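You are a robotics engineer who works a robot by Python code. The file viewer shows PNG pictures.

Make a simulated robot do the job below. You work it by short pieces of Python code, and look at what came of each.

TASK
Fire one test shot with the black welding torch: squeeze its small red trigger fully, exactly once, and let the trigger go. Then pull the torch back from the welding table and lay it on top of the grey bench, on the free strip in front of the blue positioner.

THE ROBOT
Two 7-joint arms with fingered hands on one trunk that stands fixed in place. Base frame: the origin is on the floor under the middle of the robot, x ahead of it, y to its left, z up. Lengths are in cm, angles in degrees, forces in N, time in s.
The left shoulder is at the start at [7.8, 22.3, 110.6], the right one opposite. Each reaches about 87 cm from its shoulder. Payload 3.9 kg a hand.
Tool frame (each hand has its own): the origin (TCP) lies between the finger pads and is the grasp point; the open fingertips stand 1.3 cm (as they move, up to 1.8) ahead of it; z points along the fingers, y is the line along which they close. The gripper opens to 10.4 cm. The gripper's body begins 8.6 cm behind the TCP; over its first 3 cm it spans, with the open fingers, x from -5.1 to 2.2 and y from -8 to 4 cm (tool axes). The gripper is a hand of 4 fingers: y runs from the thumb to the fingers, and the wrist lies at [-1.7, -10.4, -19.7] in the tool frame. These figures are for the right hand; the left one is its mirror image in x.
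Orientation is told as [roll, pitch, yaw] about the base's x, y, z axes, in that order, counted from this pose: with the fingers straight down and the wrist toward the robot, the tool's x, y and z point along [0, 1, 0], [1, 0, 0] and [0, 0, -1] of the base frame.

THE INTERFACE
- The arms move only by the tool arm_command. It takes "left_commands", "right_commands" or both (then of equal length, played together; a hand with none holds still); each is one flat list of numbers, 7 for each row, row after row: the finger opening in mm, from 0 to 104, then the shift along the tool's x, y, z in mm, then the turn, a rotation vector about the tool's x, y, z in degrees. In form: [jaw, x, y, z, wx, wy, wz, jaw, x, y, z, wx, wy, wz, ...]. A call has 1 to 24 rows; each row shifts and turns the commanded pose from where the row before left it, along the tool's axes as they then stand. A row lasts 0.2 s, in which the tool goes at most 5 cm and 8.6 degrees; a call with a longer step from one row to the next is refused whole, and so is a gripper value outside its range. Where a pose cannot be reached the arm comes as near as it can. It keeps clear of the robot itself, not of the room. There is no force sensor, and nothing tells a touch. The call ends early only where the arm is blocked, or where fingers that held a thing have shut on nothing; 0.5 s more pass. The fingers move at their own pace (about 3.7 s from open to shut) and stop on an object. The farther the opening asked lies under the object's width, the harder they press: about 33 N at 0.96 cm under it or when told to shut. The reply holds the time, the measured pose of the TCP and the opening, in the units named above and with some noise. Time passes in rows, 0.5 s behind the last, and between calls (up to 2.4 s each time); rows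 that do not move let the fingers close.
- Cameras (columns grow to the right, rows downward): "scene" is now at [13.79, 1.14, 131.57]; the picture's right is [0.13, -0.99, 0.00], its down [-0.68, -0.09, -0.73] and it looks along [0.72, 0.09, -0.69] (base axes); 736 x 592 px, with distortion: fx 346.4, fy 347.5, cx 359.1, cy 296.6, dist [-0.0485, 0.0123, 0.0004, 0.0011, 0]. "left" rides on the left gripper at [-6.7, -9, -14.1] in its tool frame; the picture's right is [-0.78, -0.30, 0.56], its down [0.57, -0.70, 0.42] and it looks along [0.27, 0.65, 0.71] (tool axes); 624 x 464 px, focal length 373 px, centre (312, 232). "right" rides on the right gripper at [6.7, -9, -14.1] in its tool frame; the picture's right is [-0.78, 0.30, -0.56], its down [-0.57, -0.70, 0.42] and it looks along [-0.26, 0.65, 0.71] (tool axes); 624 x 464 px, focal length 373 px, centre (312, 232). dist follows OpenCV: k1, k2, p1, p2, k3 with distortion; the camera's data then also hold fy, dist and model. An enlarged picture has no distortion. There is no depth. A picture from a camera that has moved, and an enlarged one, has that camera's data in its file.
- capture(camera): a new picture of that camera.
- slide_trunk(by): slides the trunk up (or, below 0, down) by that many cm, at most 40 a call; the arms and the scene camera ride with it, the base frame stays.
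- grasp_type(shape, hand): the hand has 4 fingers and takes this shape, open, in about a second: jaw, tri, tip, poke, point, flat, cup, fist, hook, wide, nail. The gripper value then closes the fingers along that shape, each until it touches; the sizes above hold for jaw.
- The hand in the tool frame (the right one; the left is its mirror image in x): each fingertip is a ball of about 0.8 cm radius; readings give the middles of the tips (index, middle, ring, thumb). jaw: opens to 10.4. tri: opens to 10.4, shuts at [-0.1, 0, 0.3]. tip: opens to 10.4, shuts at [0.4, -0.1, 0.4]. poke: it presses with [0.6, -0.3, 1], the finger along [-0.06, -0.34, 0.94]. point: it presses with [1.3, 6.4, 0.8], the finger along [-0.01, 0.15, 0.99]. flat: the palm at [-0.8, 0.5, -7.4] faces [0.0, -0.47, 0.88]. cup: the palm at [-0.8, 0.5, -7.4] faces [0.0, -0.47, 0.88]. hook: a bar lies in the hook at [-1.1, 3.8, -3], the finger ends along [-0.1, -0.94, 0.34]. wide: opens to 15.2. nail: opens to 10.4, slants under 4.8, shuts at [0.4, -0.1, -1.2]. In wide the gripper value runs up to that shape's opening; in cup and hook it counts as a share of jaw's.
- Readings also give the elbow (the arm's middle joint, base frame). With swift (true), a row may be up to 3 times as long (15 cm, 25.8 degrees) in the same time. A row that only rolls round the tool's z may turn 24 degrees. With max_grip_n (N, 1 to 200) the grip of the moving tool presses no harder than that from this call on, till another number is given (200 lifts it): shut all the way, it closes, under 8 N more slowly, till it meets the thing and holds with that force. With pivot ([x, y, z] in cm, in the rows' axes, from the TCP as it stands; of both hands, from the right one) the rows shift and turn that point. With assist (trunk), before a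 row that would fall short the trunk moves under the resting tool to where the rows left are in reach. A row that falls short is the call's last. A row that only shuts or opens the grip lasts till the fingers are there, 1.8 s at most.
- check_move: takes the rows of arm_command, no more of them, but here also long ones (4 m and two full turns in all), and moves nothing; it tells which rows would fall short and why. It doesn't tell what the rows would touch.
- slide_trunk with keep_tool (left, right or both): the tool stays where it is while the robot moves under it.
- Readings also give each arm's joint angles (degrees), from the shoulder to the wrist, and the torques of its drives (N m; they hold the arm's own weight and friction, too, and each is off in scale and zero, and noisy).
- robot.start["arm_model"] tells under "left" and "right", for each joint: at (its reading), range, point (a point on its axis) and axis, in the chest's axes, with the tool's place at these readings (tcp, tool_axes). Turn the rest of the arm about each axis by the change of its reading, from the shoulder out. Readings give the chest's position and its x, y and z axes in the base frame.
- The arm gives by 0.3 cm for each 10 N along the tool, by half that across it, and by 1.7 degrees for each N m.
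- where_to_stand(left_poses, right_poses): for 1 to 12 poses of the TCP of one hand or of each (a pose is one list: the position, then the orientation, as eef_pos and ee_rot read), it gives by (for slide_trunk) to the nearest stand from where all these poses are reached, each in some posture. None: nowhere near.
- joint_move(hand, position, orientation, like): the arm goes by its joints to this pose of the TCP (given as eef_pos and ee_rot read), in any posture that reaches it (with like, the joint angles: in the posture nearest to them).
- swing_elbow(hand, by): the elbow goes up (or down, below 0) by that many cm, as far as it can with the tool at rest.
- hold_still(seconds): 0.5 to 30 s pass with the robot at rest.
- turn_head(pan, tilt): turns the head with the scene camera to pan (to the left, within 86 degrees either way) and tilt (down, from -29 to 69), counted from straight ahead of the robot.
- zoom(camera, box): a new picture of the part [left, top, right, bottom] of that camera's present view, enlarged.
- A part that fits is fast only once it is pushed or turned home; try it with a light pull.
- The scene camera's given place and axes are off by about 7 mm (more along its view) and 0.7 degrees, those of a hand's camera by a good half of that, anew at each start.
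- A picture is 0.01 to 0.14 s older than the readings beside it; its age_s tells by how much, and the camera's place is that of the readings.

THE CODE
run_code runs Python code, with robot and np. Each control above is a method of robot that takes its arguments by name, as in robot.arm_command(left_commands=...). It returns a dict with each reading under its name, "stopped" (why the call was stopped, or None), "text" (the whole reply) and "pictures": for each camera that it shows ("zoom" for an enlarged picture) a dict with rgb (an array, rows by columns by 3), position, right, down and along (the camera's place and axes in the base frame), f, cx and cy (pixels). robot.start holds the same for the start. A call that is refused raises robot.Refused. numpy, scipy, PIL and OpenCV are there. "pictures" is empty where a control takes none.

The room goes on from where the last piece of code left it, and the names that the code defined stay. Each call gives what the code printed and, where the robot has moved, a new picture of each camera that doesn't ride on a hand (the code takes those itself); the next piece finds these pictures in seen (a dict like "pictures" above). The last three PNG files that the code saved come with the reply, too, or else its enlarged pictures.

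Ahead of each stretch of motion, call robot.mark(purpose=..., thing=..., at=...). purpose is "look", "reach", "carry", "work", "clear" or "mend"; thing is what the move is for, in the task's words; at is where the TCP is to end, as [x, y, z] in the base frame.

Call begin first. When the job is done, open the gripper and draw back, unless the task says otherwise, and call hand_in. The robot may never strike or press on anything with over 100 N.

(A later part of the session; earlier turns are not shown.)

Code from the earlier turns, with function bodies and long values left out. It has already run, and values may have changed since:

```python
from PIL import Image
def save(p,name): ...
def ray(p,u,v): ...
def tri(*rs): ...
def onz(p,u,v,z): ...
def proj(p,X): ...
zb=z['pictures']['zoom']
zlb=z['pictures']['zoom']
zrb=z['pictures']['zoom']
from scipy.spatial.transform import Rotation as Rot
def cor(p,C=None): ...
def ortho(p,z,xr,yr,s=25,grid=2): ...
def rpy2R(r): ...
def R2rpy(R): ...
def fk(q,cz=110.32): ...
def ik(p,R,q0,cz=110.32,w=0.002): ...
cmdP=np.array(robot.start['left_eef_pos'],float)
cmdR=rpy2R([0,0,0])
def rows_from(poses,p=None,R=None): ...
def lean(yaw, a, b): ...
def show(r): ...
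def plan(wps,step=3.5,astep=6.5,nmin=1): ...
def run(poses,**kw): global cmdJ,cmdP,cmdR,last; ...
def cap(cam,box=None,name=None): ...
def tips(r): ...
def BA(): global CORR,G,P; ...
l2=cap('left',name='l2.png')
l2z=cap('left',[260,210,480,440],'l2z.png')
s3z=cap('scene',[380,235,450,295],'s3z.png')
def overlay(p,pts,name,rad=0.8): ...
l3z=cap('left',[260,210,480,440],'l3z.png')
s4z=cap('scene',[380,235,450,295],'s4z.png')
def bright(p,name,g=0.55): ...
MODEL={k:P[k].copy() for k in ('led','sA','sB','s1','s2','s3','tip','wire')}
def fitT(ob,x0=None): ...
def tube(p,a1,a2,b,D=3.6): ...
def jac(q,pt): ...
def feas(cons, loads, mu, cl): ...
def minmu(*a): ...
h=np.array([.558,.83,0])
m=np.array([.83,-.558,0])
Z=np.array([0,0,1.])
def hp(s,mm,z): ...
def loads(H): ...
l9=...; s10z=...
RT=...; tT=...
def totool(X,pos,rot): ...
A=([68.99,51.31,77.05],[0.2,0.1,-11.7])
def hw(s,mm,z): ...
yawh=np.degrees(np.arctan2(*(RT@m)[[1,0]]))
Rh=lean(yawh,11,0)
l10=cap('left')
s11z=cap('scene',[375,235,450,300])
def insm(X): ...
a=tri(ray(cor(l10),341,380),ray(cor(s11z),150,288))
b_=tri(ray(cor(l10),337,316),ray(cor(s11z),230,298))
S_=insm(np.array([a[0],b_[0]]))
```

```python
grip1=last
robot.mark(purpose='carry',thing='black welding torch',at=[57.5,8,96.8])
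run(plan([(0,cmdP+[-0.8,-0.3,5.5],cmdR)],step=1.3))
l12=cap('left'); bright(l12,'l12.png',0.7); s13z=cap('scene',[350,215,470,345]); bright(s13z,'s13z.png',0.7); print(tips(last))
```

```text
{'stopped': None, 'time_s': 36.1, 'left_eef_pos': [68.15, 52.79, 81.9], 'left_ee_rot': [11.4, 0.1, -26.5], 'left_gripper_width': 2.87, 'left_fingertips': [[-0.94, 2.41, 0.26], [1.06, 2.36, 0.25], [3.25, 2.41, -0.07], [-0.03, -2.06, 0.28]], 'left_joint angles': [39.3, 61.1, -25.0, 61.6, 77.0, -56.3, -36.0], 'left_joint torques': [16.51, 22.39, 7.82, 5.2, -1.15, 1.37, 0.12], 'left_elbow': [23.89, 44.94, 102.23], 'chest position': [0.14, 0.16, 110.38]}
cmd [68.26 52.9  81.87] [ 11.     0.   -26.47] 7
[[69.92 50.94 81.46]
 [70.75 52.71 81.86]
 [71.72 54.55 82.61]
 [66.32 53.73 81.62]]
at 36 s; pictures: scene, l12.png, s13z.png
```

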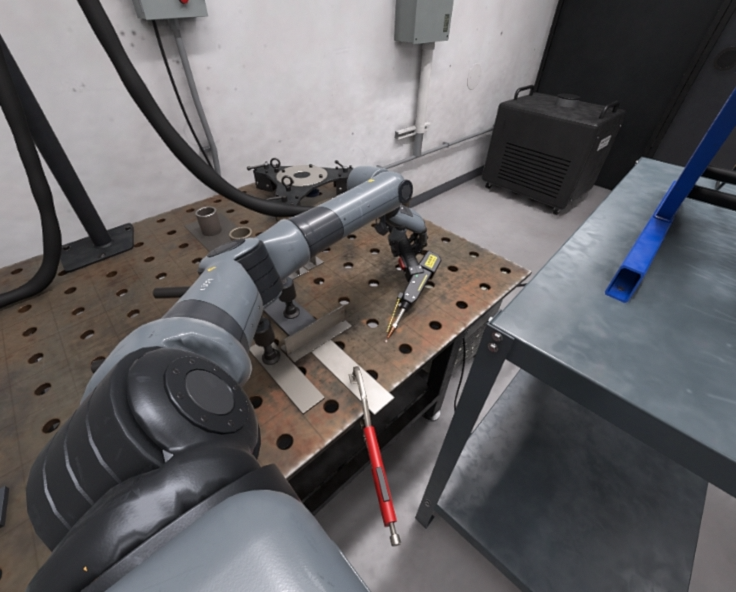

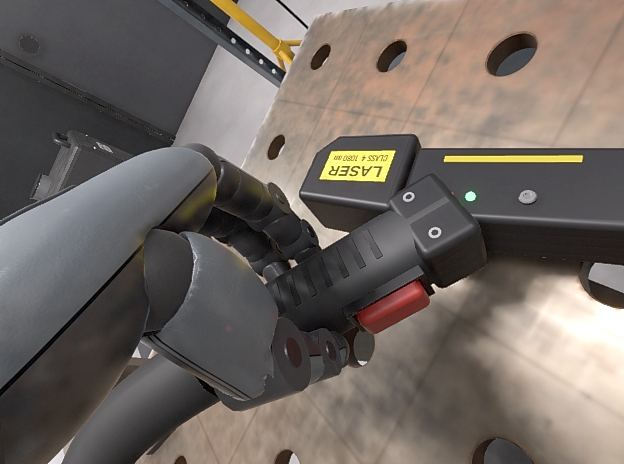

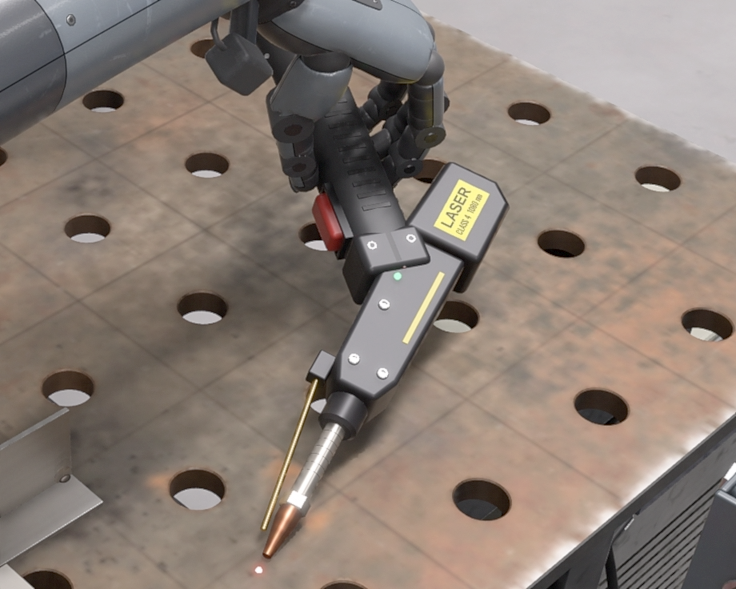

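```python
lift1=last
RT3,tT3=fitT([(l12,{'led':(470.5,196),'sA':(408.5,197),'sB':(434.5,233),'s1':(528,196.5)}),(s13z,{'led':(397.5,276),'sA':(411,238),'sB':(372,245),'s1':(384,304),'s2':(354,358.5),'s3':(382.5,373),'tip':(266.5,555),'wire':(264,528)})])
for n,X in {'handle end':[73,56.3,76.7],'tip':MODEL['tip'],'wire':MODEL['wire'],'body front bottom':[58.3,43.3,75.1],'com':[66.9,46.5,76.7]}.items(): print(n,RT3@X+tT3)
Y=(tips(last)-tT3)@RT3; print(np.c_[Y@h,Y@m-29.05,Y[:,2]-76.7])
print('handle dir',RT3@h,'m',RT3@m)
J=jac(last['left_joint angles'],np.array(last['left_eef_pos'])); print(J)
d=np.array(last['left_joint torques'])-[12.9,18.0,5.35,3.2,-1.05,0.75,-0.02]; print(d,d/J[:,2])
cap('scene',[370,315,410,350],'a.png')
```

```text
fit [-0.53 -0.16  2.29 16.24 -9.57  7.84] rms 0.42730785119108705
handle end [70.5  56.47 83.46]
tip [49.28 39.43 75.02]
wire [50.16 40.54 75.42]
body front bottom [58.42 42.94 75.8 ]
com [66.09 46.47 79.73]
[[81.87  2.02 -0.21]
 [83.85  1.99 -0.46]
 [86.06  2.06 -0.43]
 [82.81 -2.44 -0.34]]
handle dir [0.41 0.85 0.32] m [ 0.9  -0.44  0.  ]
[[ 0.38 -0.18  0.58 -0.   -0.96 -0.3 ]
 [-0.13  0.59  0.35  0.77 -0.19  0.61]
 [ 0.14  0.06  0.36 -0.46 -0.83  0.33]
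 [ 0.15 -0.39  0.18  0.07 -0.4  -0.91]
 [ 0.01 -0.21 -0.03 -1.   -0.05 -0.06]
 [ 0.2   0.03  0.1   0.04 -0.98  0.19]
 [-0.   -0.04  0.   -0.61  0.13  0.78]]
[ 3.61  4.39  2.47  2.   -0.1   0.62  0.14] [ 6.18 12.61  6.95 11.    3.38  6.21 51.56]
at 36 s; pictures: a.png
```

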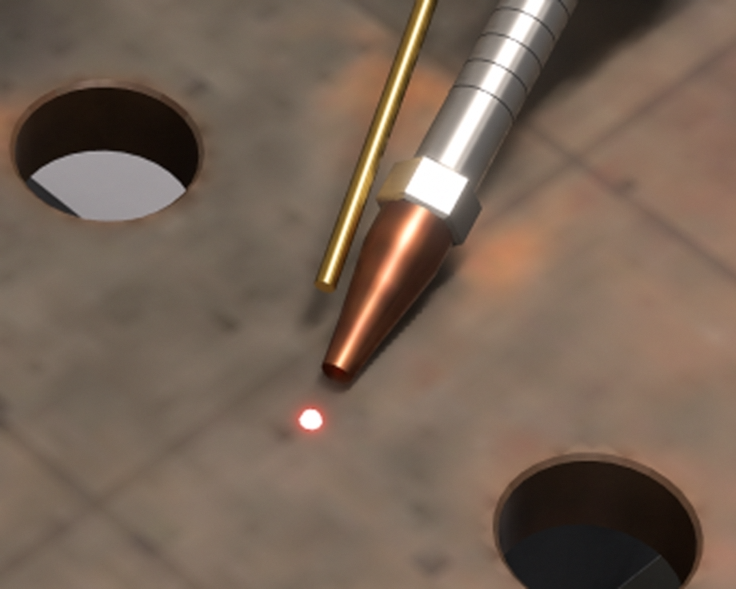

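```python
cons=[]
for i,(s_,dz_) in enumerate([(81.87,-.21),(83.85,-.46),(86.06,-.43),(82.81,-.34)]):
    sg=1 if i<3 else -1; th=np.arcsin(dz_/2.45); cons.append((hp(s_,sg*1.7*np.cos(th),1.65*np.sin(th)),-(sg*m*np.cos(th)+Z*np.sin(th)),[13,11,9,33][i]))
mw=RT3@m; mw[2]=0; mw/=np.linalg.norm(mw); hwv=np.cross(Z,mw)
def tilt(th,ph_,yaw=0):
    return Rot.from_rotvec(Z*np.radians(yaw)).as_matrix()@Rot.from_rotvec(mw*np.radians(th)-hwv*np.radians(ph_)).as_matrix()
pnow=np.array(last['left_eef_pos']); tipw=RT3@MODEL['tip']+tT3; qn=np.array(last['left_joint angles'])
for th,ph_ in [(0,0),(0,30),(0,45),(0,60),(15,30),(15,45),(15,55),(30,15),(30,30),(30,45)]:
    D=tilt(th,ph_); g=(D@RT3).T@(-Z)
    mus=[float(minmu(cons,[(np.array([66.5,46.2,76.7]),7*g),(hp(96,-1,0),H*g)],m)) for H in (0,.7,1.5)]
    out=[]
    D2=tilt(th,ph_,38); off=D2@(tipw-pnow); pt=np.array([54,-14,98])-off
    for cz in (110.3,122):
        q,e=ik(pt,D2@cmdR,np.array([60,35,-44,108,46,-88,46.]),cz); out.append((q.round(0),round(e,1)))
    print(th,ph_,'g',np.array([g@h,g@m,g[2]]),mus,'tcp',pt,out)
```

```text
0 0 g [-0.32 -0.   -0.95] [1.55, 1.1, 0.8] tcp [ 60.65   8.14 104.88] [(array([  75.,   39.,  -49.,  104.,   46., -113.,   68.]), np.float64(0.0)), (array([  59.,   35.,  -52.,  105.,   31., -107.,   69.]), np.float64(0.0))]
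0 30 g [-0.28 -0.5  -0.82] [1.2, 0.9, 0.75] tcp [ 55.82   7.12 109.51] [(array([  85.,   51.,  -68.,  128.,   31., -113.,   89.]), np.float64(0.0)), (array([  55.,   38.,  -63.,  123.,   -2., -112.,   78.]), np.float64(0.0))]
0 45 g [-0.23 -0.71 -0.67] [0.95, 0.8, 0.65] tcp [ 52.71   6.46 110.71] [(array([ 108.,   56.,  -95.,  137.,   31., -113.,  111.]), np.float64(0.0)), (array([  47.,   33.,  -67.,  125.,  -29., -113.,   74.]), np.float64(0.0))]
0 60 g [-0.16 -0.87 -0.47] [0.75, 0.6, 0.5] tcp [ 49.39   5.76 111.05] [(array([  50.,   25.,  -60.,  128.,  -47., -113.,   56.]), np.float64(0.0)), (array([  44.,   32.,  -75.,  123.,  -50., -113.,   76.]), np.float64(0.0))]
15 30 g [-0.5  -0.5  -0.71] [1.0, 0.8, 0.65] tcp [ 55.2    3.8  114.23] [(array([ 115.,   45.,  -87.,  118.,   54., -113.,   91.]), np.float64(0.0)), (array([ 105.,   41.,  -96.,  121.,   45., -113.,  102.]), np.float64(0.0))]
15 45 g [-0.44 -0.7  -0.56] [0.85, 0.7, 0.55] tcp [ 51.55   2.8  115.13] [(array([ 131.,   43., -103.,  128.,   55., -113.,  108.]), np.float64(0.0)), (array([ 126.,   32., -114.,  129.,   53., -113.,  125.]), np.float64(0.0))]
15 55 g [-0.38 -0.81 -0.44] [0.7, 0.6, 0.5] tcp [ 49.02   2.16 115.2 ] [(array([  53.,    4.,  -51.,  113.,  -57., -113.,   29.]), np.float64(0.0)), (array([  42.,   12.,  -64.,  113.,  -59., -113.,   46.]), np.float64(0.0))]
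30 15 g [-0.74 -0.25 -0.63] [0.85, 0.75, 0.6] tcp [ 58.72   0.74 116.5 ] [(array([ 121.,   29.,  -90.,   88.,   68., -113.,   69.]), np.float64(0.0)), (array([ 110.,   27.,  -93.,   95.,   61., -113.,   80.]), np.float64(0.0))]
30 30 g [-0.69 -0.48 -0.54] [0.8, 0.65, 0.55] tcp [ 54.95  -0.62 118.05] [(array([ 131.,   31.,  -98.,  103.,   67., -113.,   82.]), np.float64(0.0)), (array([ 122.,   26., -104.,  107.,   63., -113.,   96.]), np.float64(0.0))]
30 45 g [-0.61 -0.68 -0.41] [0.65, 0.55, 0.45] tcp [ 50.83  -1.9  118.63] [(array([ 143.,   28., -106.,  114.,   68., -113.,   97.]), np.float64(0.0)), (array([ 137.,   18., -113.,  116.,   69., -113.,  113.]), np.float64(0.0))]
at 36 s; pictures: none, as the robot has not moved
```

```python
def onx(p,uv,x,pose):
    o,d=ray(cor(p),*uv); o=totool(o,*pose); d=d@rpy2R(pose[1]); return o+d*(x-o[0])/d[0]
print('open58 mid PIP',onx(s3z,(412,203),0.1,A),'mid DIP',onx(s3z,(320,233),0.15,A),'ring PIP',onx(s3z,(345,149),2.2,A))
print('grip mid PIP',onx(s4z,(390,210),0.1,A),'mid DIP',onx(s4z,(305,208),0.15,A),'ring PIP',onx(s4z,(328,155),2.2,A))
for dzs in ([-.15,-.95,-.45],[.4,-.5,-.05]):
    cons=[]
    for i,(s_,dz_) in enumerate(zip([81.9,83.8,82.8],dzs)):
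        sg=1 if i<2 else -1; th=np.arcsin(dz_/2.45); cons.append((hp(s_,sg*1.7*np.cos(th),1.65*np.sin(th)),-(sg*m*np.cos(th)+Z*np.sin(th)),[12,12,24][i]))
    cons.append((hp(87.3,0.5,1.55),-(0.3*m+0.95*Z),12))
    print([float(minmu(cons,[(np.array([66.5,46.2,76.7]),-7*Z),(hp(96,-1,0),-H*Z)],m)) for H in (0,.7,1.5)])
for a in (11,8,5,2):
    print(a,robot.check_move(left_commands=rows_from([(50,[68.5,53.4,76.4],lean(yawh,a,0))]))['text'].split('\n')[0])
```

```text
open58 mid PIP [ 0.1   3.18 -2.68] mid DIP [ 0.15  0.22 -2.76] ring PIP [ 2.2   2.48 -3.38]
grip mid PIP [ 0.1   2.43 -2.73] mid DIP [ 0.15 -0.42 -3.78] ring PIP [ 2.2   1.89 -3.39]
[0.3, 0.25, 0.2]
[0.5, 0.45, 0.4]
11 every row is in reach
8 every row is in reach
5 every row is in reach
2 every row is in reach
at 36 s; pictures: scene
```

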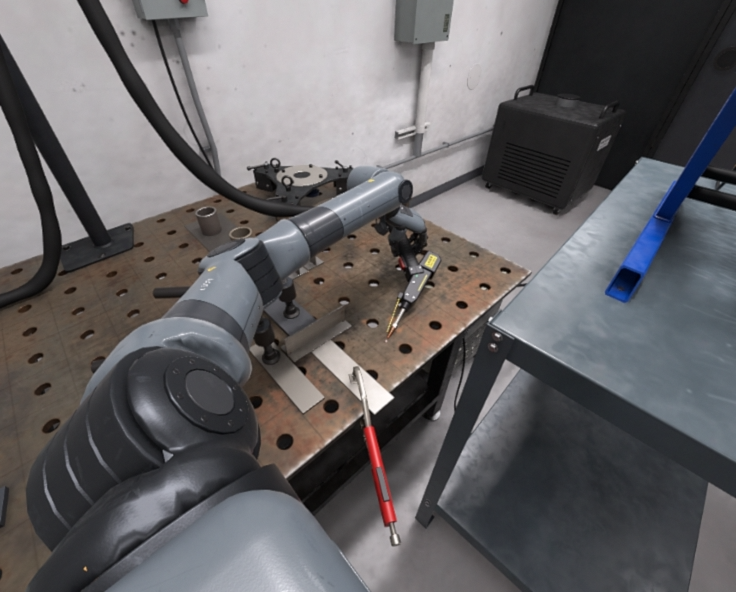

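```python
robot.mark(purpose='mend',thing='black welding torch',at=[68.3,53.0,76.6])
Rh=lean(yawh,3,0)
ps=plan([(0,[68.3,53.0,76.58],Rh)],step=1.3)
run(ps+[(52,ps[-1][1],ps[-1][2])])
l13=cap('left'); bright(l13,'l13.png',0.7); s14z=cap('scene',[360,230,480,345]); bright(s14z,'s14z.png',0.7); print(tips(last))
```

```text
{'stopped': None, 'time_s': 39.3, 'left_eef_pos': [68.37, 52.97, 76.51], 'left_ee_rot': [3.1, -0.1, -26.5], 'left_gripper_width': 5.1, 'left_fingertips': [[-0.97, 3.37, 0.38], [1.05, 3.35, 0.45], [3.21, 3.38, 0.02], [0.0, -3.48, 0.23]], 'left_joint angles': [50.2, 51.0, -24.7, 33.7, 83.8, -59.6, -53.0], 'left_joint torques': [14.34, 15.95, 2.83, 4.52, -0.56, 0.43, 0.0], 'left_elbow': [29.15, 40.51, 102.52], 'chest position': [0.09, -0.0, 110.39]}
cmd [68.3  53.   76.58] [  3.     0.   -26.47] 8
[[70.96 50.62 76.08]
 [71.85 52.44 76.12]
 [72.83 54.33 76.67]
 [65.26 54.53 76.27]]
at 39 s; pictures: scene, l13.png, s14z.png
```

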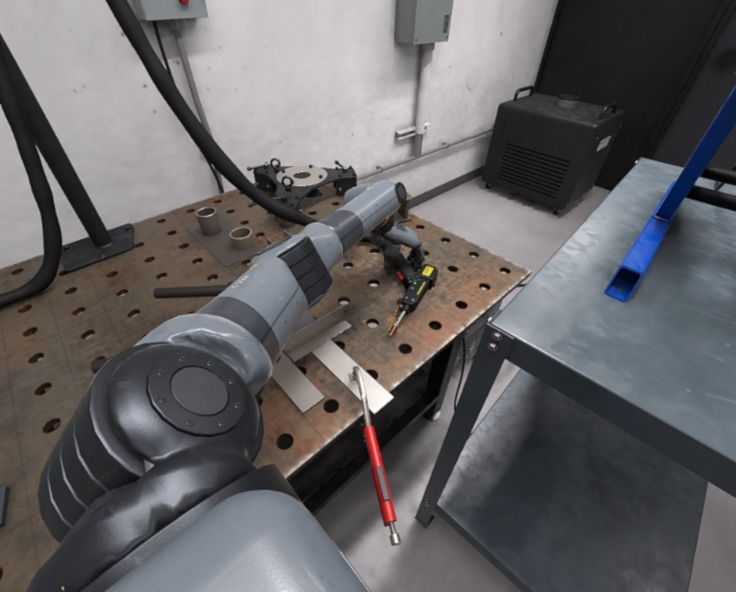

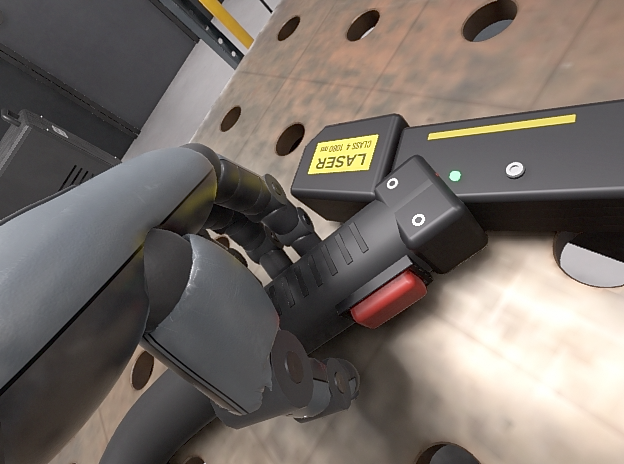

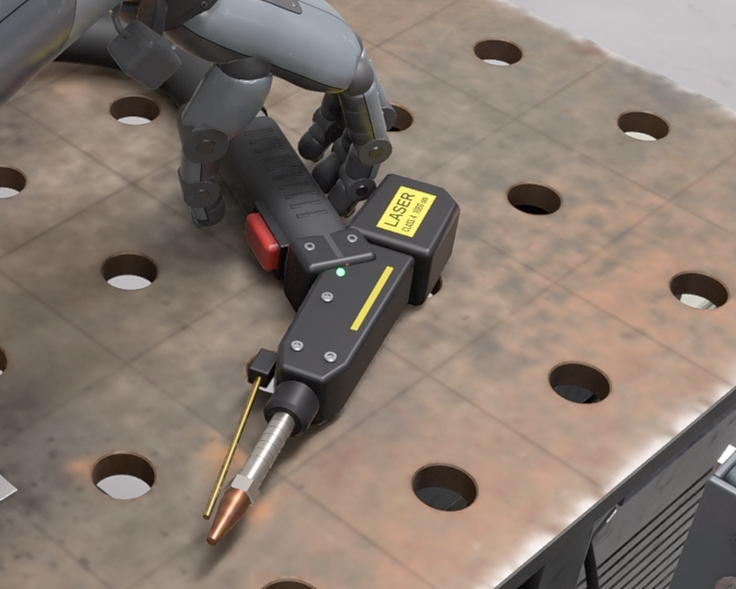

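```python
RT,tT=fitT([(l13,{'led':(455,176),'sA':(392.5,183),'sB':(418.5,220),'s1':(515,169.5)}),(s14z,{'led':(340.5,272),'sA':(352,238.5),'sB':(310,246.5),'s1':(327.5,296.5),'s2':(297,345.5),'s3':(331,356.5),'tip':(212,541),'wire':(207,517)})])
print(insm(tips(last)))
run(plan([(52,cmdP+[0,0.35,4.4],Rh)],step=2.2))
r=robot.grasp_type(shape='tri',hand='left'); show(r); cmdJ=104.
l14=cap('left'); bright(l14,'l14.png',0.7); s15z=cap('scene',[360,225,480,345]); bright(s15z,'s15z.png',0.7)
```

```text
fit [-0.64 -0.41  0.03 -0.29 -0.59  7.92] rms 0.7688720758892817
[[81.93  3.08 -0.69]
 [83.95  3.07 -0.65]
 [86.08  3.13 -0.11]
 [82.95 -3.76 -0.42]]
{'stopped': None, 'time_s': 41.4, 'left_eef_pos': [68.38, 53.33, 80.87], 'left_ee_rot': [3.1, -0.1, -26.5], 'left_gripper_width': 5.1, 'left_fingertips': [[-0.97, 3.37, 0.38], [1.05, 3.35, 0.45], [3.21, 3.38, 0.02], [0.0, -3.48, 0.23]], 'left_joint angles': [49.2, 55.0, -23.7, 41.4, 82.8, -63.2, -47.3], 'left_joint torques': [14.16, 16.47, 3.45, 3.95, -0.67, 0.55, -0.03], 'left_elbow': [28.27, 42.03, 103.6], 'chest position': [0.07, -0.0, 110.39]}
cmd [68.3  53.35 80.98] [  3.     0.   -26.47] 5
{'stopped': None, 'time_s': 42.3, 'left_eef_pos': [68.37, 53.36, 80.87], 'left_ee_rot': [3.1, -0.1, -26.5], 'left_gripper_width': 9.51, 'left_fingertips': [[-1.19, 5.67, 0.32], [1.11, 5.81, 0.35], [3.0, -0.71, -5.06], [0.01, -5.94, 0.09]], 'left_joint angles': [49.2, 55.0, -23.7, 41.4, 82.8, -63.1, -47.3], 'left_joint torques': [13.95, 17.2, 3.54, 4.23, -0.55, 0.51, -0.05], 'left_elbow': [28.27, 42.03, 103.6], 'chest position': [0.07, -0.0, 110.39]}
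at 43 s; pictures: scene, l14.png, s15z.png
```

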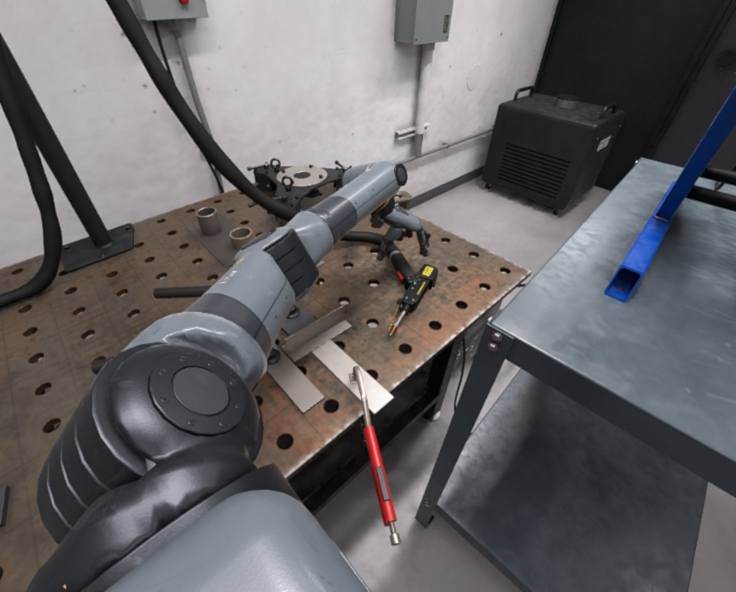

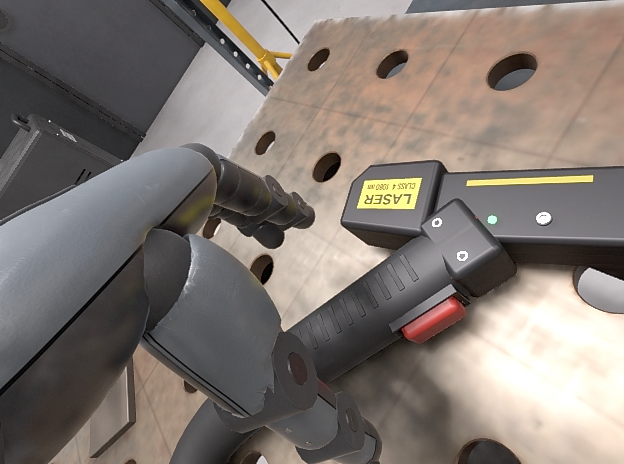

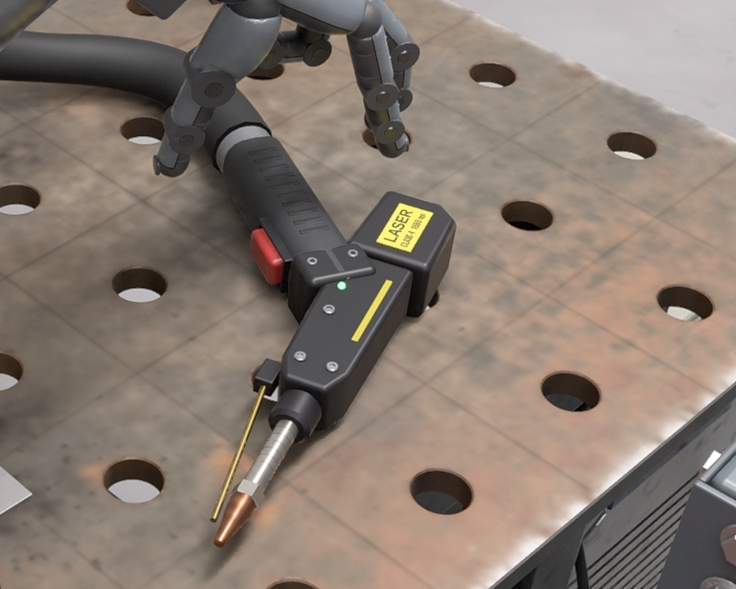

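```python
robot.mark(purpose='reach',thing='black welding torch',at=[68.4,53.0,76.5])
run([(50,cmdP,cmdR)])
ps=plan([(48,[68.35,53.0,76.52],Rh)],step=1.6)
run(ps+[(0,ps[-1][1],ps[-1][2])],max_grip_n=40)
l15=cap('left'); bright(l15,'l15.png',0.7); s16z=cap('scene',[375,235,450,300]); bright(s16z,'s16z.png',0.6); print(insm(tips(last)))
```

```text
{'stopped': None, 'time_s': 44.7, 'left_eef_pos': [68.37, 53.35, 80.87], 'left_ee_rot': [3.1, -0.1, -26.5], 'left_gripper_width': 4.95, 'left_fingertips': [[-0.92, 3.28, 0.28], [1.08, 3.29, 0.27], [3.09, -0.69, -5.5], [-0.06, -3.29, 0.23]], 'left_joint angles': [49.2, 55.0, -23.7, 41.4, 82.8, -63.1, -47.3], 'left_joint torques': [13.92, 16.88, 3.59, 4.24, -0.57, 0.5, -0.04], 'left_elbow': [28.27, 42.03, 103.6], 'chest position': [0.07, -0.0, 110.39]}
cmd [68.3  53.35 80.98] [  3.     0.   -26.47] 1
{'stopped': None, 'time_s': 47.8, 'left_eef_pos': [68.19, 53.07, 76.53], 'left_ee_rot': [3.1, -0.2, -26.4], 'left_gripper_width': 2.68, 'left_fingertips': [[-0.95, 2.27, 0.38], [1.08, 2.17, 0.3], [3.01, -0.59, -6.02], [0.0, -2.14, 0.32]], 'left_joint angles': [50.0, 50.6, -23.7, 33.7, 82.9, -59.8, -52.9], 'left_joint torques': [15.16, 15.8, 2.85, 4.52, -0.59, 0.81, -0.04], 'left_elbow': [29.34, 40.72, 102.62], 'chest position': [0.05, -0.01, 110.39]}
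cmd [68.35 53.   76.52] [  3.     0.   -26.47] 7
[[81.97  1.77 -0.65]
 [83.99  1.69 -0.47]
 [85.6  -1.01  5.97]
 [82.95 -2.63 -0.51]]
at 48 s; pictures: scene, l15.png, s16z.png
```

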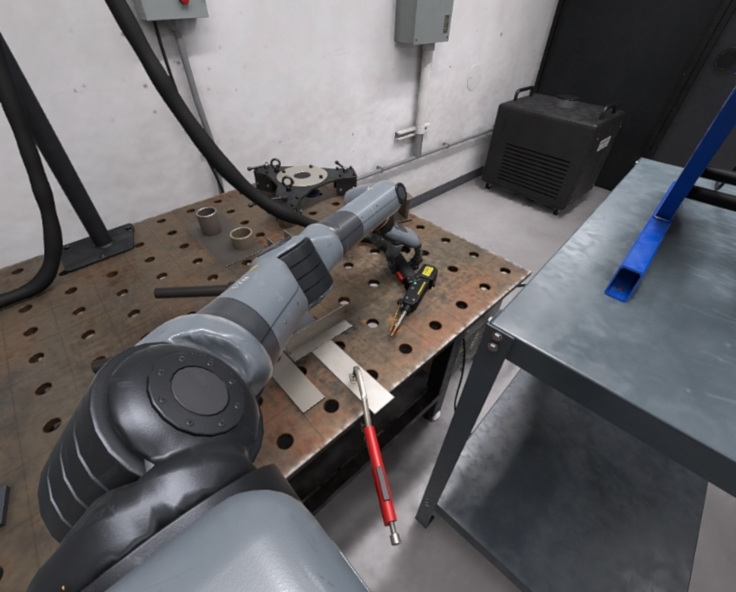

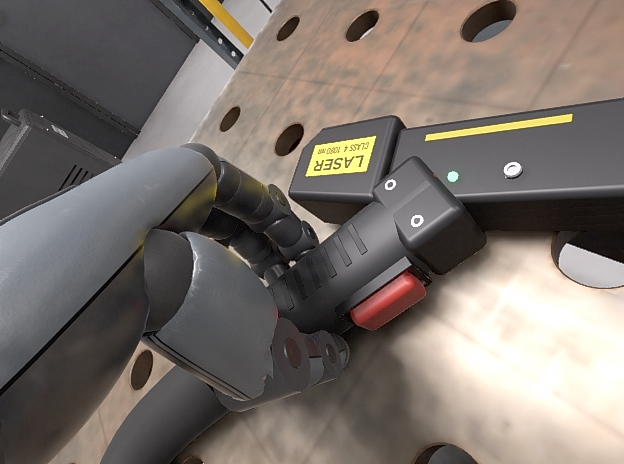

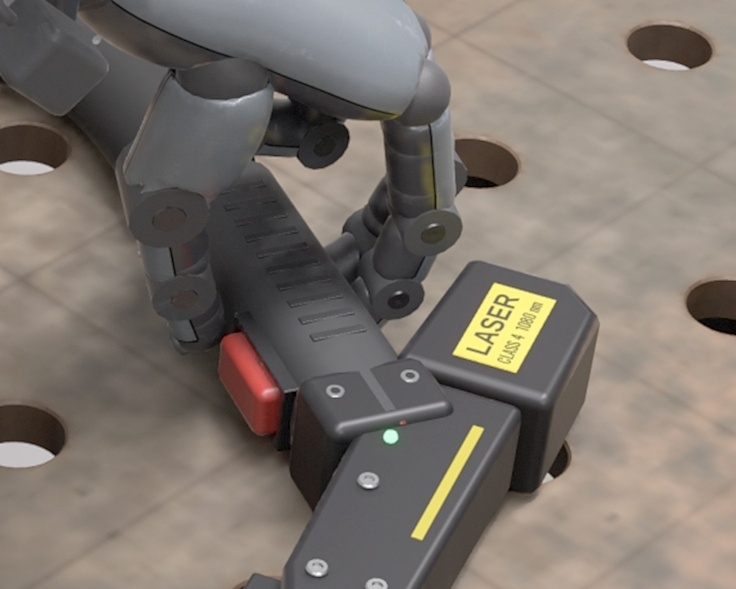

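```python
robot.mark(purpose='carry',thing='black welding torch',at=[57.5,8,96.8])
run(plan([(0,cmdP+[-0.5,-0.9,5.5],cmdR),(0,cmdP+[-1.6,-2.4,10.5],cmdR)],step=1.4))
l16=cap('left'); bright(l16,'l16.png',0.7); s17z=cap('scene',[350,200,480,345]); bright(s17z,'s17z.png',0.7); print(tips(last))
```

```text
{'stopped': None, 'time_s': 50.6, 'left_eef_pos': [66.81, 50.74, 86.95], 'left_ee_rot': [3.1, -0.1, -26.6], 'left_gripper_width': 2.48, 'left_fingertips': [[-0.88, 2.17, 0.38], [1.08, 2.17, 0.3], [2.98, -0.55, -6.4], [0.1, -2.33, 0.31]], 'left_joint angles': [41.5, 64.8, -22.6, 64.3, 84.1, -65.5, -32.3], 'left_joint torques': [16.91, 21.18, 8.07, 5.04, -0.44, 1.21, 0.14], 'left_elbow': [23.96, 45.93, 104.14], 'chest position': [0.21, 0.17, 110.34]}
cmd [66.75 50.6  87.02] [  3.     0.   -26.47] 11
[[68.37 49.   86.53]
 [69.24 50.75 86.71]
 [67.49 53.34 93.5 ]
 [64.78 51.89 86.64]]
at 51 s; pictures: scene, l16.png, s17z.png
```

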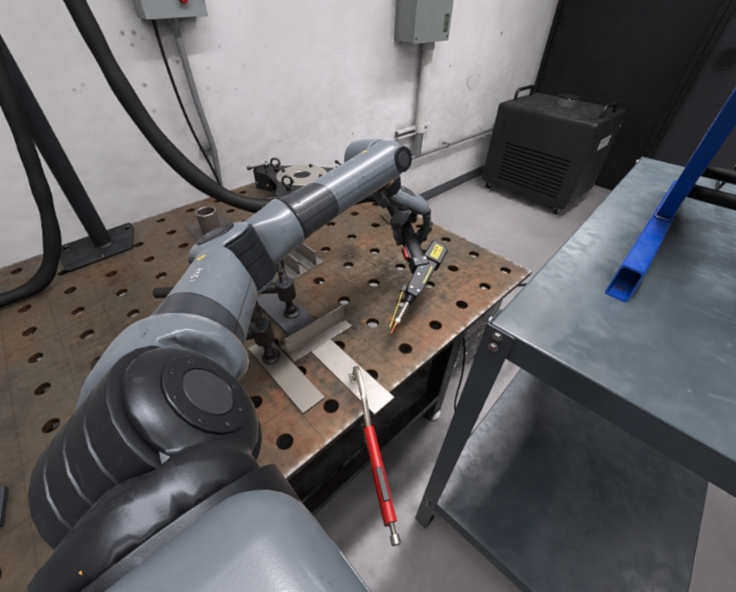

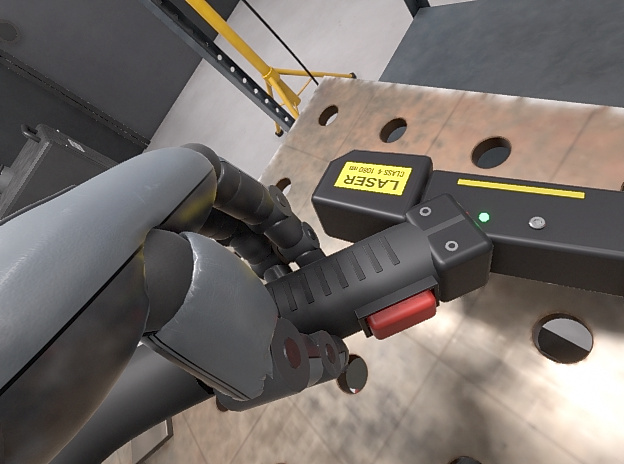

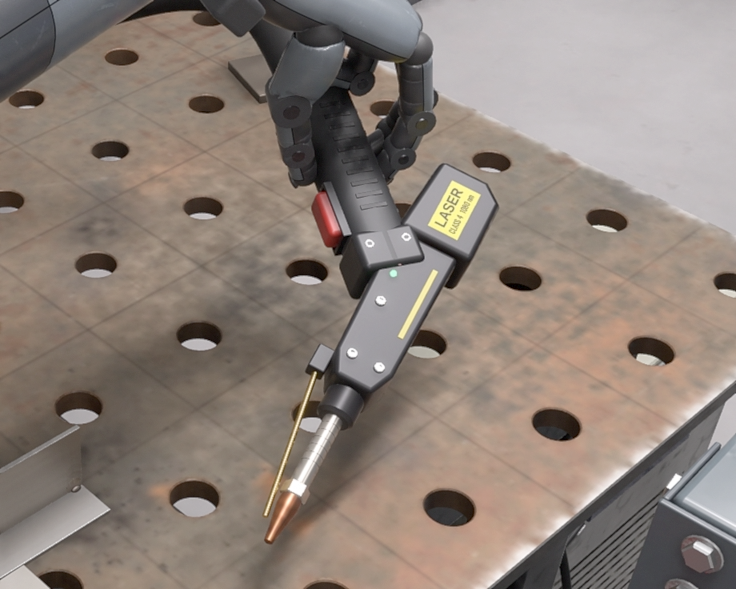

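```python
RT4,tT4=fitT([(l16,{'led':(484,217),'sA':(426,211.5),'sB':(452,245.5),'s1':(537,222.5)}),(s17z,{'led':(393,273.5),'sA':(406,237),'sB':(369.5,243),'s1':(381,300.5),'s2':(352.5,353),'s3':(379.5,367),'tip':(269.5,541),'wire':(266,515)})])
for n,X in {'handle end':[73,56.3,76.7],'tip':MODEL['tip'],'body front bottom':[58.3,43.3,75.1],'com':[66.9,46.5,76.7]}.items(): print(n,RT4@X+tT4)
Y=(tips(last)-tT4)@RT4; print(np.c_[Y@h,Y@m-29.05,Y[:,2]-76.7])
print('handle dir',RT4@h,'m',RT4@m)
Rm=rpy2R(last['left_ee_rot']); pm=np.array(last['left_eef_pos'])
Rrel=Rm.T@RT4; trel=Rm.T@(tT4-pm)
OUT={'tip':MODEL['tip']+[0,0,-.3],'bf1':[58.3,42.2,75.1],'bf2':[58.3,45.8,75.1],'box1':[68.8,43.1,74.9],'box2':[73.1,43.9,74.9],'box3':[73.9,45.3,74.9],'box4':[73.4,48.0,74.9],'hend':hp(88.5,0,-1.7),'hend1':hp(88.5,-1.8,0),'trig':hp(79.3,-2.6,0),'com':[66.9,46.5,76.7]}
def torchpts(p,R): return {k:R@(Rrel@np.array(X,float)+trel)+p for k,X in OUT.items()}
def handfor(delta,com,pitch=0):
    Rt=Rot.from_euler('z',delta,degrees=True).as_matrix()@Rot.from_rotvec(m/np.linalg.norm(m)*np.radians(pitch)).as_matrix(); R=Rt@Rrel.T
    return np.array(com)-R@(Rrel@np.array(OUT['com'])+trel),R
for dl in (45,52,58):
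    p,R=handfor(dl,[60.5,3,97.0]); print(dl,p,R2rpy(R),{k:v for k,v in torchpts(p,R).items()})
    for dz in (0,7):
        q,e=ik(p+[0,0,dz],R,np.array([60,35,-44,108,46,-88,46.])); print('  ',q.round(0),round(e,2),'elbow',fk(q)[2][3],'wrist',fk(q)[2][5],'cam',p+[0,0,dz]+R@[-6.7,-9,-14.1])
```

```text
fit [ -1.94  -2.14   6.74  20.46 -11.     8.27] rms 1.1036241180031097
handle end [68.87 54.18 88.89]
tip [48.02 37.62 78.75]
body front bottom [57.1  41.15 79.99]
com [64.64 44.45 84.34]
[[82.04  1.92 -0.23]
 [83.91  1.96 -0.82]
 [88.03 -0.81  4.76]
 [83.05 -2.56 -0.58]]
handle dir [0.4  0.83 0.39] m [ 0.9  -0.43 -0.01]
45 [58.38  9.82 96.79] [-20.09  -1.09  10.26] {'tip': array([ 51.48, -13.52,  96.69]), 'bf1': array([57.46, -6.12, 95.4 ]), 'bf2': array([54.91, -3.58, 95.4 ]), 'box1': array([64.25,  1.94, 95.2 ]), 'box2': array([66.72,  5.55, 95.2 ]), 'box3': array([66.3,  7.1, 95.2]), 'box4': array([64.04,  8.66, 95.2 ]), 'hend': array([57.57, 15.26, 95.3 ]), 'hend1': array([55.8 , 14.91, 97.  ]), 'trig': array([56.78,  5.73, 97.  ]), 'com': array([60.5,  3. , 97. ])}
   [ 38.  41. -28. 123.  35. -91.  72.] 0.0 elbow [27.01 37.84 94.86] wrist [ 46.29  16.09 114.46] cam [ 49.5    6.74 112.16]
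   [ 47.  41. -24. 122.  42. -99.  72.] 0.0 elbow [30.14 36.97 98.3 ] wrist [ 46.29  16.09 121.46] cam [ 49.5    6.74 119.16]
52 [57.57  9.51 96.79] [-20.09  -1.09  17.26] {'tip': array([ 53.56, -14.5 ,  96.69]), 'bf1': array([58.59, -6.42, 95.4 ]), 'bf2': array([55.76, -4.21, 95.4 ]), 'box1': array([64.35,  2.4 , 95.2 ]), 'box2': array([66.37,  6.28, 95.2 ]), 'box3': array([65.76,  7.78, 95.2 ]), 'box4': array([63.32,  9.05, 95.2 ]), 'hend': array([56.09, 14.81, 95.3 ]), 'hend1': array([54.38, 14.25, 97.  ]), 'trig': array([56.48,  5.26, 97.  ]), 'com': array([60.5,  3. , 97. ])}
   [ 38.  39. -30. 125.  29. -97.  79.] 0.0 elbow [27.29 37.   94.4 ] wrist [ 44.8   14.26 114.46] cam [ 49.12   5.37 112.16]
   [  47.   39.  -26.  124.   37. -104.   79.] 0.0 elbow [30.55 36.01 97.93] wrist [ 44.8   14.26 121.46] cam [ 49.12   5.37 119.16]
58 [56.9   9.17 96.79] [-20.09  -1.09  23.26] {'tip': array([ 55.43, -15.13,  96.69]), 'bf1': array([59.59, -6.57, 95.4 ]), 'bf2': array([56.54, -4.66, 95.4 ]), 'box1': array([64.39,  2.81, 95.2 ]), 'box2': array([65.99,  6.88, 95.2 ]), 'box3': array([65.23,  8.3 , 95.2 ]), 'box4': array([62.67,  9.31, 95.2 ]), 'hend': array([54.88, 14.29, 95.3 ]), 'hend1': array([53.24, 13.55, 97.  ]), 'trig': array([56.26,  4.83, 97.  ]), 'com': array([60.5,  3. , 97. ])}
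   [  39.   37.  -33.  126.   25. -101.   85.] 0.0 elbow [27.72 36.08 94.09] wrist [ 43.7   12.56 114.46] cam [ 48.94   4.17 112.16]
   [  48.   36.  -28.  125.   33. -109.   85.] 0.0 elbow [31.04 34.94 97.66] wrist [ 43.7   12.56 121.46] cam [ 48.94   4.17 119.16]
at 51 s; pictures: none, as the robot has not moved
```

```python
pe,Re=handfor(55,[60.3,2.5,97.0],pitch=2); print(pe,R2rpy(Re))
wps=[(0,[64.0,48.0,97],rpy2R([-6,0,-22])),(0,[60.5,41,104],rpy2R([-14,-0.5,-10])),(0,[58,24,104],rpy2R([-17,-1,9])),(0,pe+[0,2.5,5.5],Re),(0,pe+[0,0,3.0],Re)]
ps=plan(wps,step=2.9,astep=4.5); print(len(ps))
q=np.array(last['left_joint angles'])
for j,p,R in ps:
    q,e=ik(p,R,q); T=torchpts(p,R); print(p,R2rpy(R).round(0),'tip',T['tip'],'box',T['box1'],'elb',fk(q)[2][3],round(q[5]))
print(robot.check_move(left_commands=rows_from(ps))['text'])
```

```text
[57.03  8.85 97.03] [-18.09  -1.06  20.22]
22
[66.56 50.55 87.93] [  2.   0. -26.] tip [47.79 37.37 79.79] box [67.1  41.9  83.04] elb [ 23.96  45.95 104.44] -67
[66.15 50.34 89.74] [  1.   0. -26.] tip [47.36 36.84 82.17] box [66.69 41.58 85.05] elb [ 23.89  46.17 105.13] -69
[65.47 49.74 92.39] [ -2.   0. -25.] tip [46.8  35.65 85.67] box [66.08 40.83 88.01] elb [ 23.61  46.56 106.06] -72
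[64.71 48.87 94.94] [ -4.   0. -24.] tip [46.31 34.06 89.07] box [65.49 39.82 90.89] elb [ 23.1   47.01 106.87] -75
[63.85 47.81 97.39] [ -6.  -0. -22.] tip [45.87 32.2  92.34] box [64.87 38.63 93.69] elb [ 22.36  47.54 107.59] -77
[62.95 46.48 99.68] [ -9.  -0. -19.] tip [45.61 29.93 95.41] box [64.33 37.21 96.32] elb [ 21.41  48.11 108.23] -77
[ 62.03  44.85 101.76] [-11.  -1. -16.] tip [45.54 27.29 98.27] box [63.86 35.55 98.73] elb [ 20.36  48.66 108.85] -77
[ 61.11  42.82 103.45] [-13.  -1. -13.] tip [ 45.68  24.19 100.71] box [ 63.48  33.55 100.72] elb [ 19.21  49.18 109.42] -76
[ 60.31  40.24 104.  ] [-14.  -0.  -9.] tip [ 46.14  20.56 101.84] box [ 63.27  31.08 101.49] elb [ 18.01  49.63 109.73] -74
[ 59.73  37.5  104.  ] [-15.  -0.  -5.] tip [ 46.79  16.97 102.15] box [ 63.25  28.51 101.61] elb [ 17.19  49.91 109.91] -72
[ 59.27  34.74 104.  ] [-16.  -1.  -2.] tip [ 47.51  13.49 102.35] box [ 63.29  25.93 101.7 ] elb [ 16.84  50.02 110.04] -70
[ 58.88  31.96 104.  ] [-16.  -1.   1.] tip [ 48.28  10.11 102.48] box [ 63.37  23.37 101.77] elb [ 16.97  49.98 110.02] -70
[ 58.55  29.18 104.  ] [-16.  -1.   4.] tip [ 49.07   6.81 102.58] box [ 63.48  20.82 101.83] elb [ 17.56  49.79 109.83] -71
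[ 58.24  26.4  104.  ] [-17.  -1.   7.] tip [ 49.89   3.57 102.66] box [ 63.59  18.27 101.89] elb [ 18.59  49.41 109.45] -73
[ 57.96  23.61 104.  ] [-17.  -1.   9.] tip [ 50.72   0.4  102.77] box [ 63.69  15.74 101.94] elb [ 20.03  48.81 108.95] -76
[ 57.68  20.83 103.91] [-17.  -1.  12.] tip [ 51.67  -2.74 102.8 ] box [ 63.82  13.26 101.9 ] elb [ 21.76  47.95 108.39] -79
[ 57.42  18.04 103.7 ] [-18.  -1.  15.] tip [ 52.67  -5.81 102.7 ] box [ 63.96  10.8  101.74] elb [ 23.71  46.8  107.82] -84
[ 57.19  15.27 103.36] [-18.  -1.  18.] tip [ 53.58  -8.78 102.44] box [ 64.07   8.34 101.43] elb [ 25.74  45.36 107.27] -88
[ 57.05  12.53 102.84] [-18.  -1.  20.] tip [ 54.2  -11.63 101.98] box [ 64.14   5.81 100.94] elb [ 27.68  43.72 106.77] -91
[ 57.03  10.36 101.9 ] [-18.  -1.  20.] tip [ 54.28 -13.81 101.05] box [ 64.15   3.68 100.  ] elb [ 28.95  42.42 106.22] -92
[ 57.03   9.33 100.67] [-18.  -1.  20.] tip [ 54.28 -14.84  99.83] box [64.15  2.65 98.78] elb [ 29.33  41.87 105.64] -92
[ 57.03   8.85 100.03] [-18.  -1.  20.] tip [ 54.28 -15.32  99.19] box [64.15  2.17 98.14] elb [ 29.49  41.62 105.35] -92
every row is in reach
left fingertips at the last pose, as now bent (base frame): [[59.5, 8.6, 100.0], [58.8, 10.4, 99.5], [54.8, 13.1, 105.2], [54.9, 8.0, 99.7]]
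at 51 s; pictures: scene
```

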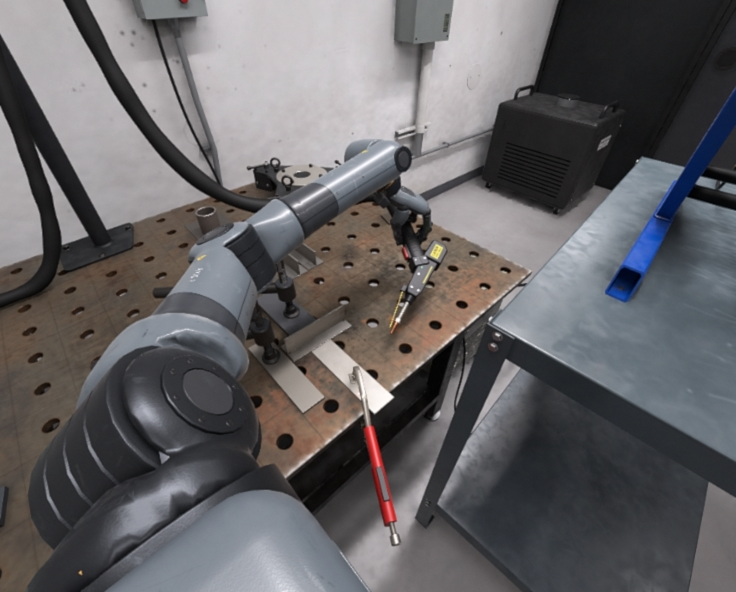

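```python
robot.mark(purpose='carry',thing='black welding torch',at=[57.0,8.9,96.9])
run(plan(wps[:2],step=2.7,astep=4.5))
l17=cap('left'); bright(l17,'l17.png',0.7)
```

```text
{'stopped': None, 'time_s': 53.8, 'left_eef_pos': [60.36, 40.77, 104.01], 'left_ee_rot': [-13.9, -0.2, -10.2], 'left_gripper_width': 2.44, 'left_fingertips': [[-0.88, 2.17, 0.38], [1.08, 2.17, 0.3], [2.99, -0.45, -6.46], [0.1, -2.33, 0.31]], 'left_joint angles': [36.3, 81.5, -10.9, 93.6, 94.4, -74.9, 12.1], 'left_joint torques': [14.04, 20.07, 9.95, 0.5, -0.86, 1.56, 0.27], 'left_elbow': [18.27, 49.52, 109.9], 'chest position': [0.12, 0.05, 110.2]}
cmd [ 60.5  41.  104. ] [-14.   -0.5 -10. ] 11
at 54 s; pictures: scene, l17.png
```

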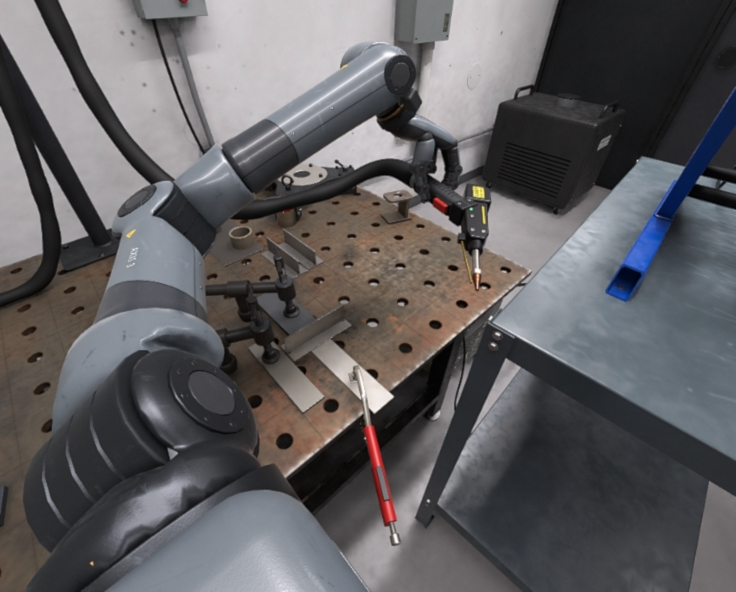

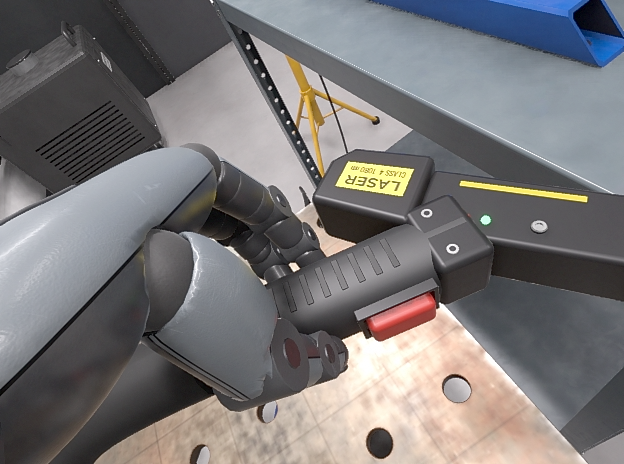

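```python
robot.turn_head(pan=26,tilt=42)
ps=plan(wps[2:],step=2.7,astep=4.5)
c=robot.check_move(left_commands=rows_from(ps)); print(c['text'])
if 'every row is in reach' in c['text']:
    run(ps); l18=cap('left'); bright(l18,'l18.png',0.7); s18z=cap('scene',[380,210,680,420]); bright(s18z,'s18z.png',0.8)
```

```text
every row is in reach
left fingertips at the last pose, as now bent (base frame): [[59.5, 8.7, 100.0], [58.8, 10.5, 99.5], [54.9, 13.2, 105.3], [55.0, 7.8, 99.8]]
{'stopped': None, 'time_s': 58.5, 'left_eef_pos': [57.02, 8.72, 99.91], 'left_ee_rot': [-18.0, -0.9, 20.1], 'left_gripper_width': 2.39, 'left_fingertips': [[-0.88, 2.17, 0.38], [1.15, 2.25, 0.49], [2.99, -0.45, -6.46], [0.01, -2.29, 0.31]], 'left_joint angles': [57.0, 57.7, -45.4, 127.9, 46.5, -91.5, 97.3], 'left_joint torques': [14.58, 6.21, 9.52, 1.36, -4.37, 1.02, 0.39], 'left_elbow': [29.89, 41.93, 105.87], 'chest position': [0.13, 0.07, 110.29]}
cmd [ 57.03   8.85 100.03] [-18.09  -1.06  20.22] 15
at 59 s; pictures: scene, l18.png, s18z.png
```

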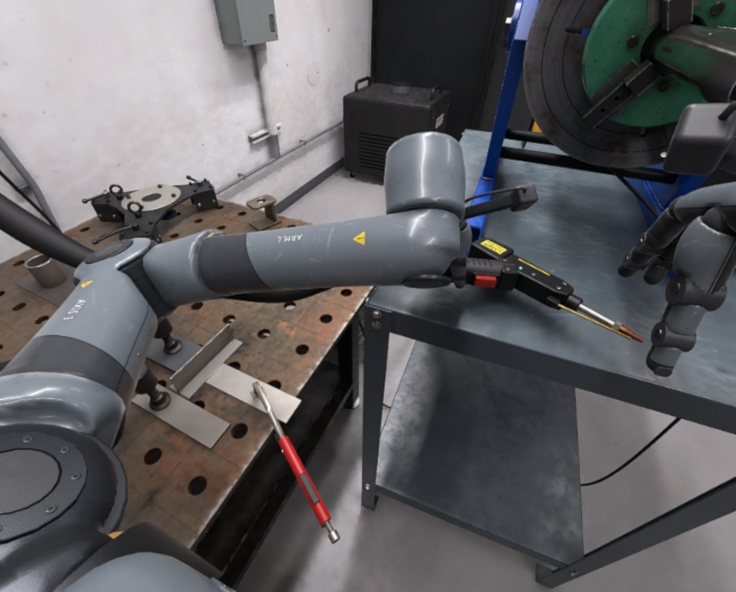

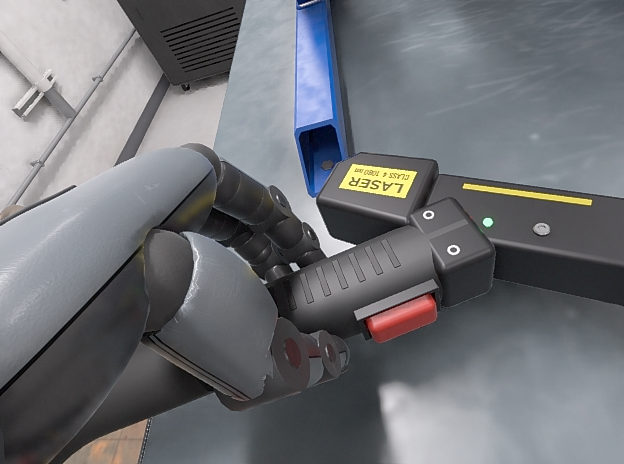

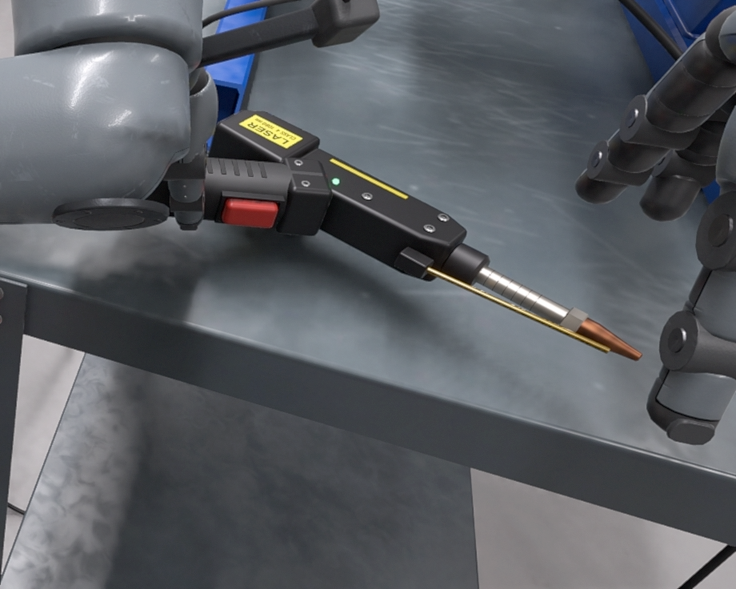

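```python
RT5,tT5=fitT([(l18,{'led':(488,222),'sA':(429,214.5),'sB':(454,250),'s1':(542,229)}),(s18z,{'led':(336,181.5),'sA':(298.5,162.5),'sB':(305.5,183.5),'s1':(367.5,196),'s2':(429.5,228.5),'s3':(443.5,217),'tip':(639,356),'wire':(608,351)})],x0=np.array([-5,-44,23,0,0,55.]))
for k,X in OUT.items(): print(k,RT5@X+tT5)
Y=(tips(last)-tT5)@RT5; print(np.c_[Y@h,Y@m-29.05,Y[:,2]-76.7]); print('h',RT5@h,'m',RT5@m)
print('bolt',tri(ray(cor(zb),349,229),ray(cor(zlb),518,99),ray(cor(zrb),355,110),ray(cor(l18),327,164)))
print('footL',tri(ray(cor(zb),321,256),ray(cor(zlb),528,133),ray(cor(zrb),307,117),ray(cor(l18),310,197),ray(cor(l17),600,66)))
for uv in [(30,282),(380,380),(730,479)]: print('front edge',onz(cor(s18z),*uv,95.1))
print('left edge',onz(cor(l18),150,425,95.1),onz(cor(l18),232,70,95.1))
```

```text
fit [ -4.87 -45.41  22.97   0.69   1.1   52.59] rms 1.0987578641587472
tip [ 53.33 -15.56  99.48]
bf1 [58.25 -7.43 98.1 ]
bf2 [55.39 -5.25 98.17]
box1 [63.91  1.46 97.79]
box2 [65.88  5.36 97.76]
box3 [65.26  6.84 97.78]
box4 [62.81  8.09 97.83]
hend [55.53 13.78 98.1 ]
hend1 [53.86 13.2  99.84]
trig [56.05  4.22 99.77]
com [60.09  2.01 99.68]
[[82.37  1.96  0.15]
 [84.26  2.02 -0.6 ]
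 [88.14 -0.99  5.3 ]
 [83.12 -2.51 -0.23]]
h [-0.32  0.95  0.01] m [ 0.95  0.32 -0.02]
bolt (array([72.11,  9.42, 95.2 ]), np.float64(0.23437933475111555))
footL (array([69.27, 10.82, 94.91]), np.float64(0.24799586012172836))
front edge [49.36 15.76 95.1 ]
front edge [50.71 -4.99 95.1 ]
front edge [ 51.71 -21.56  95.1 ]
left edge [53.04 19.9  95.1 ] [93.44 22.27 95.1 ]
at 59 s; pictures: none, as the robot has not moved
```

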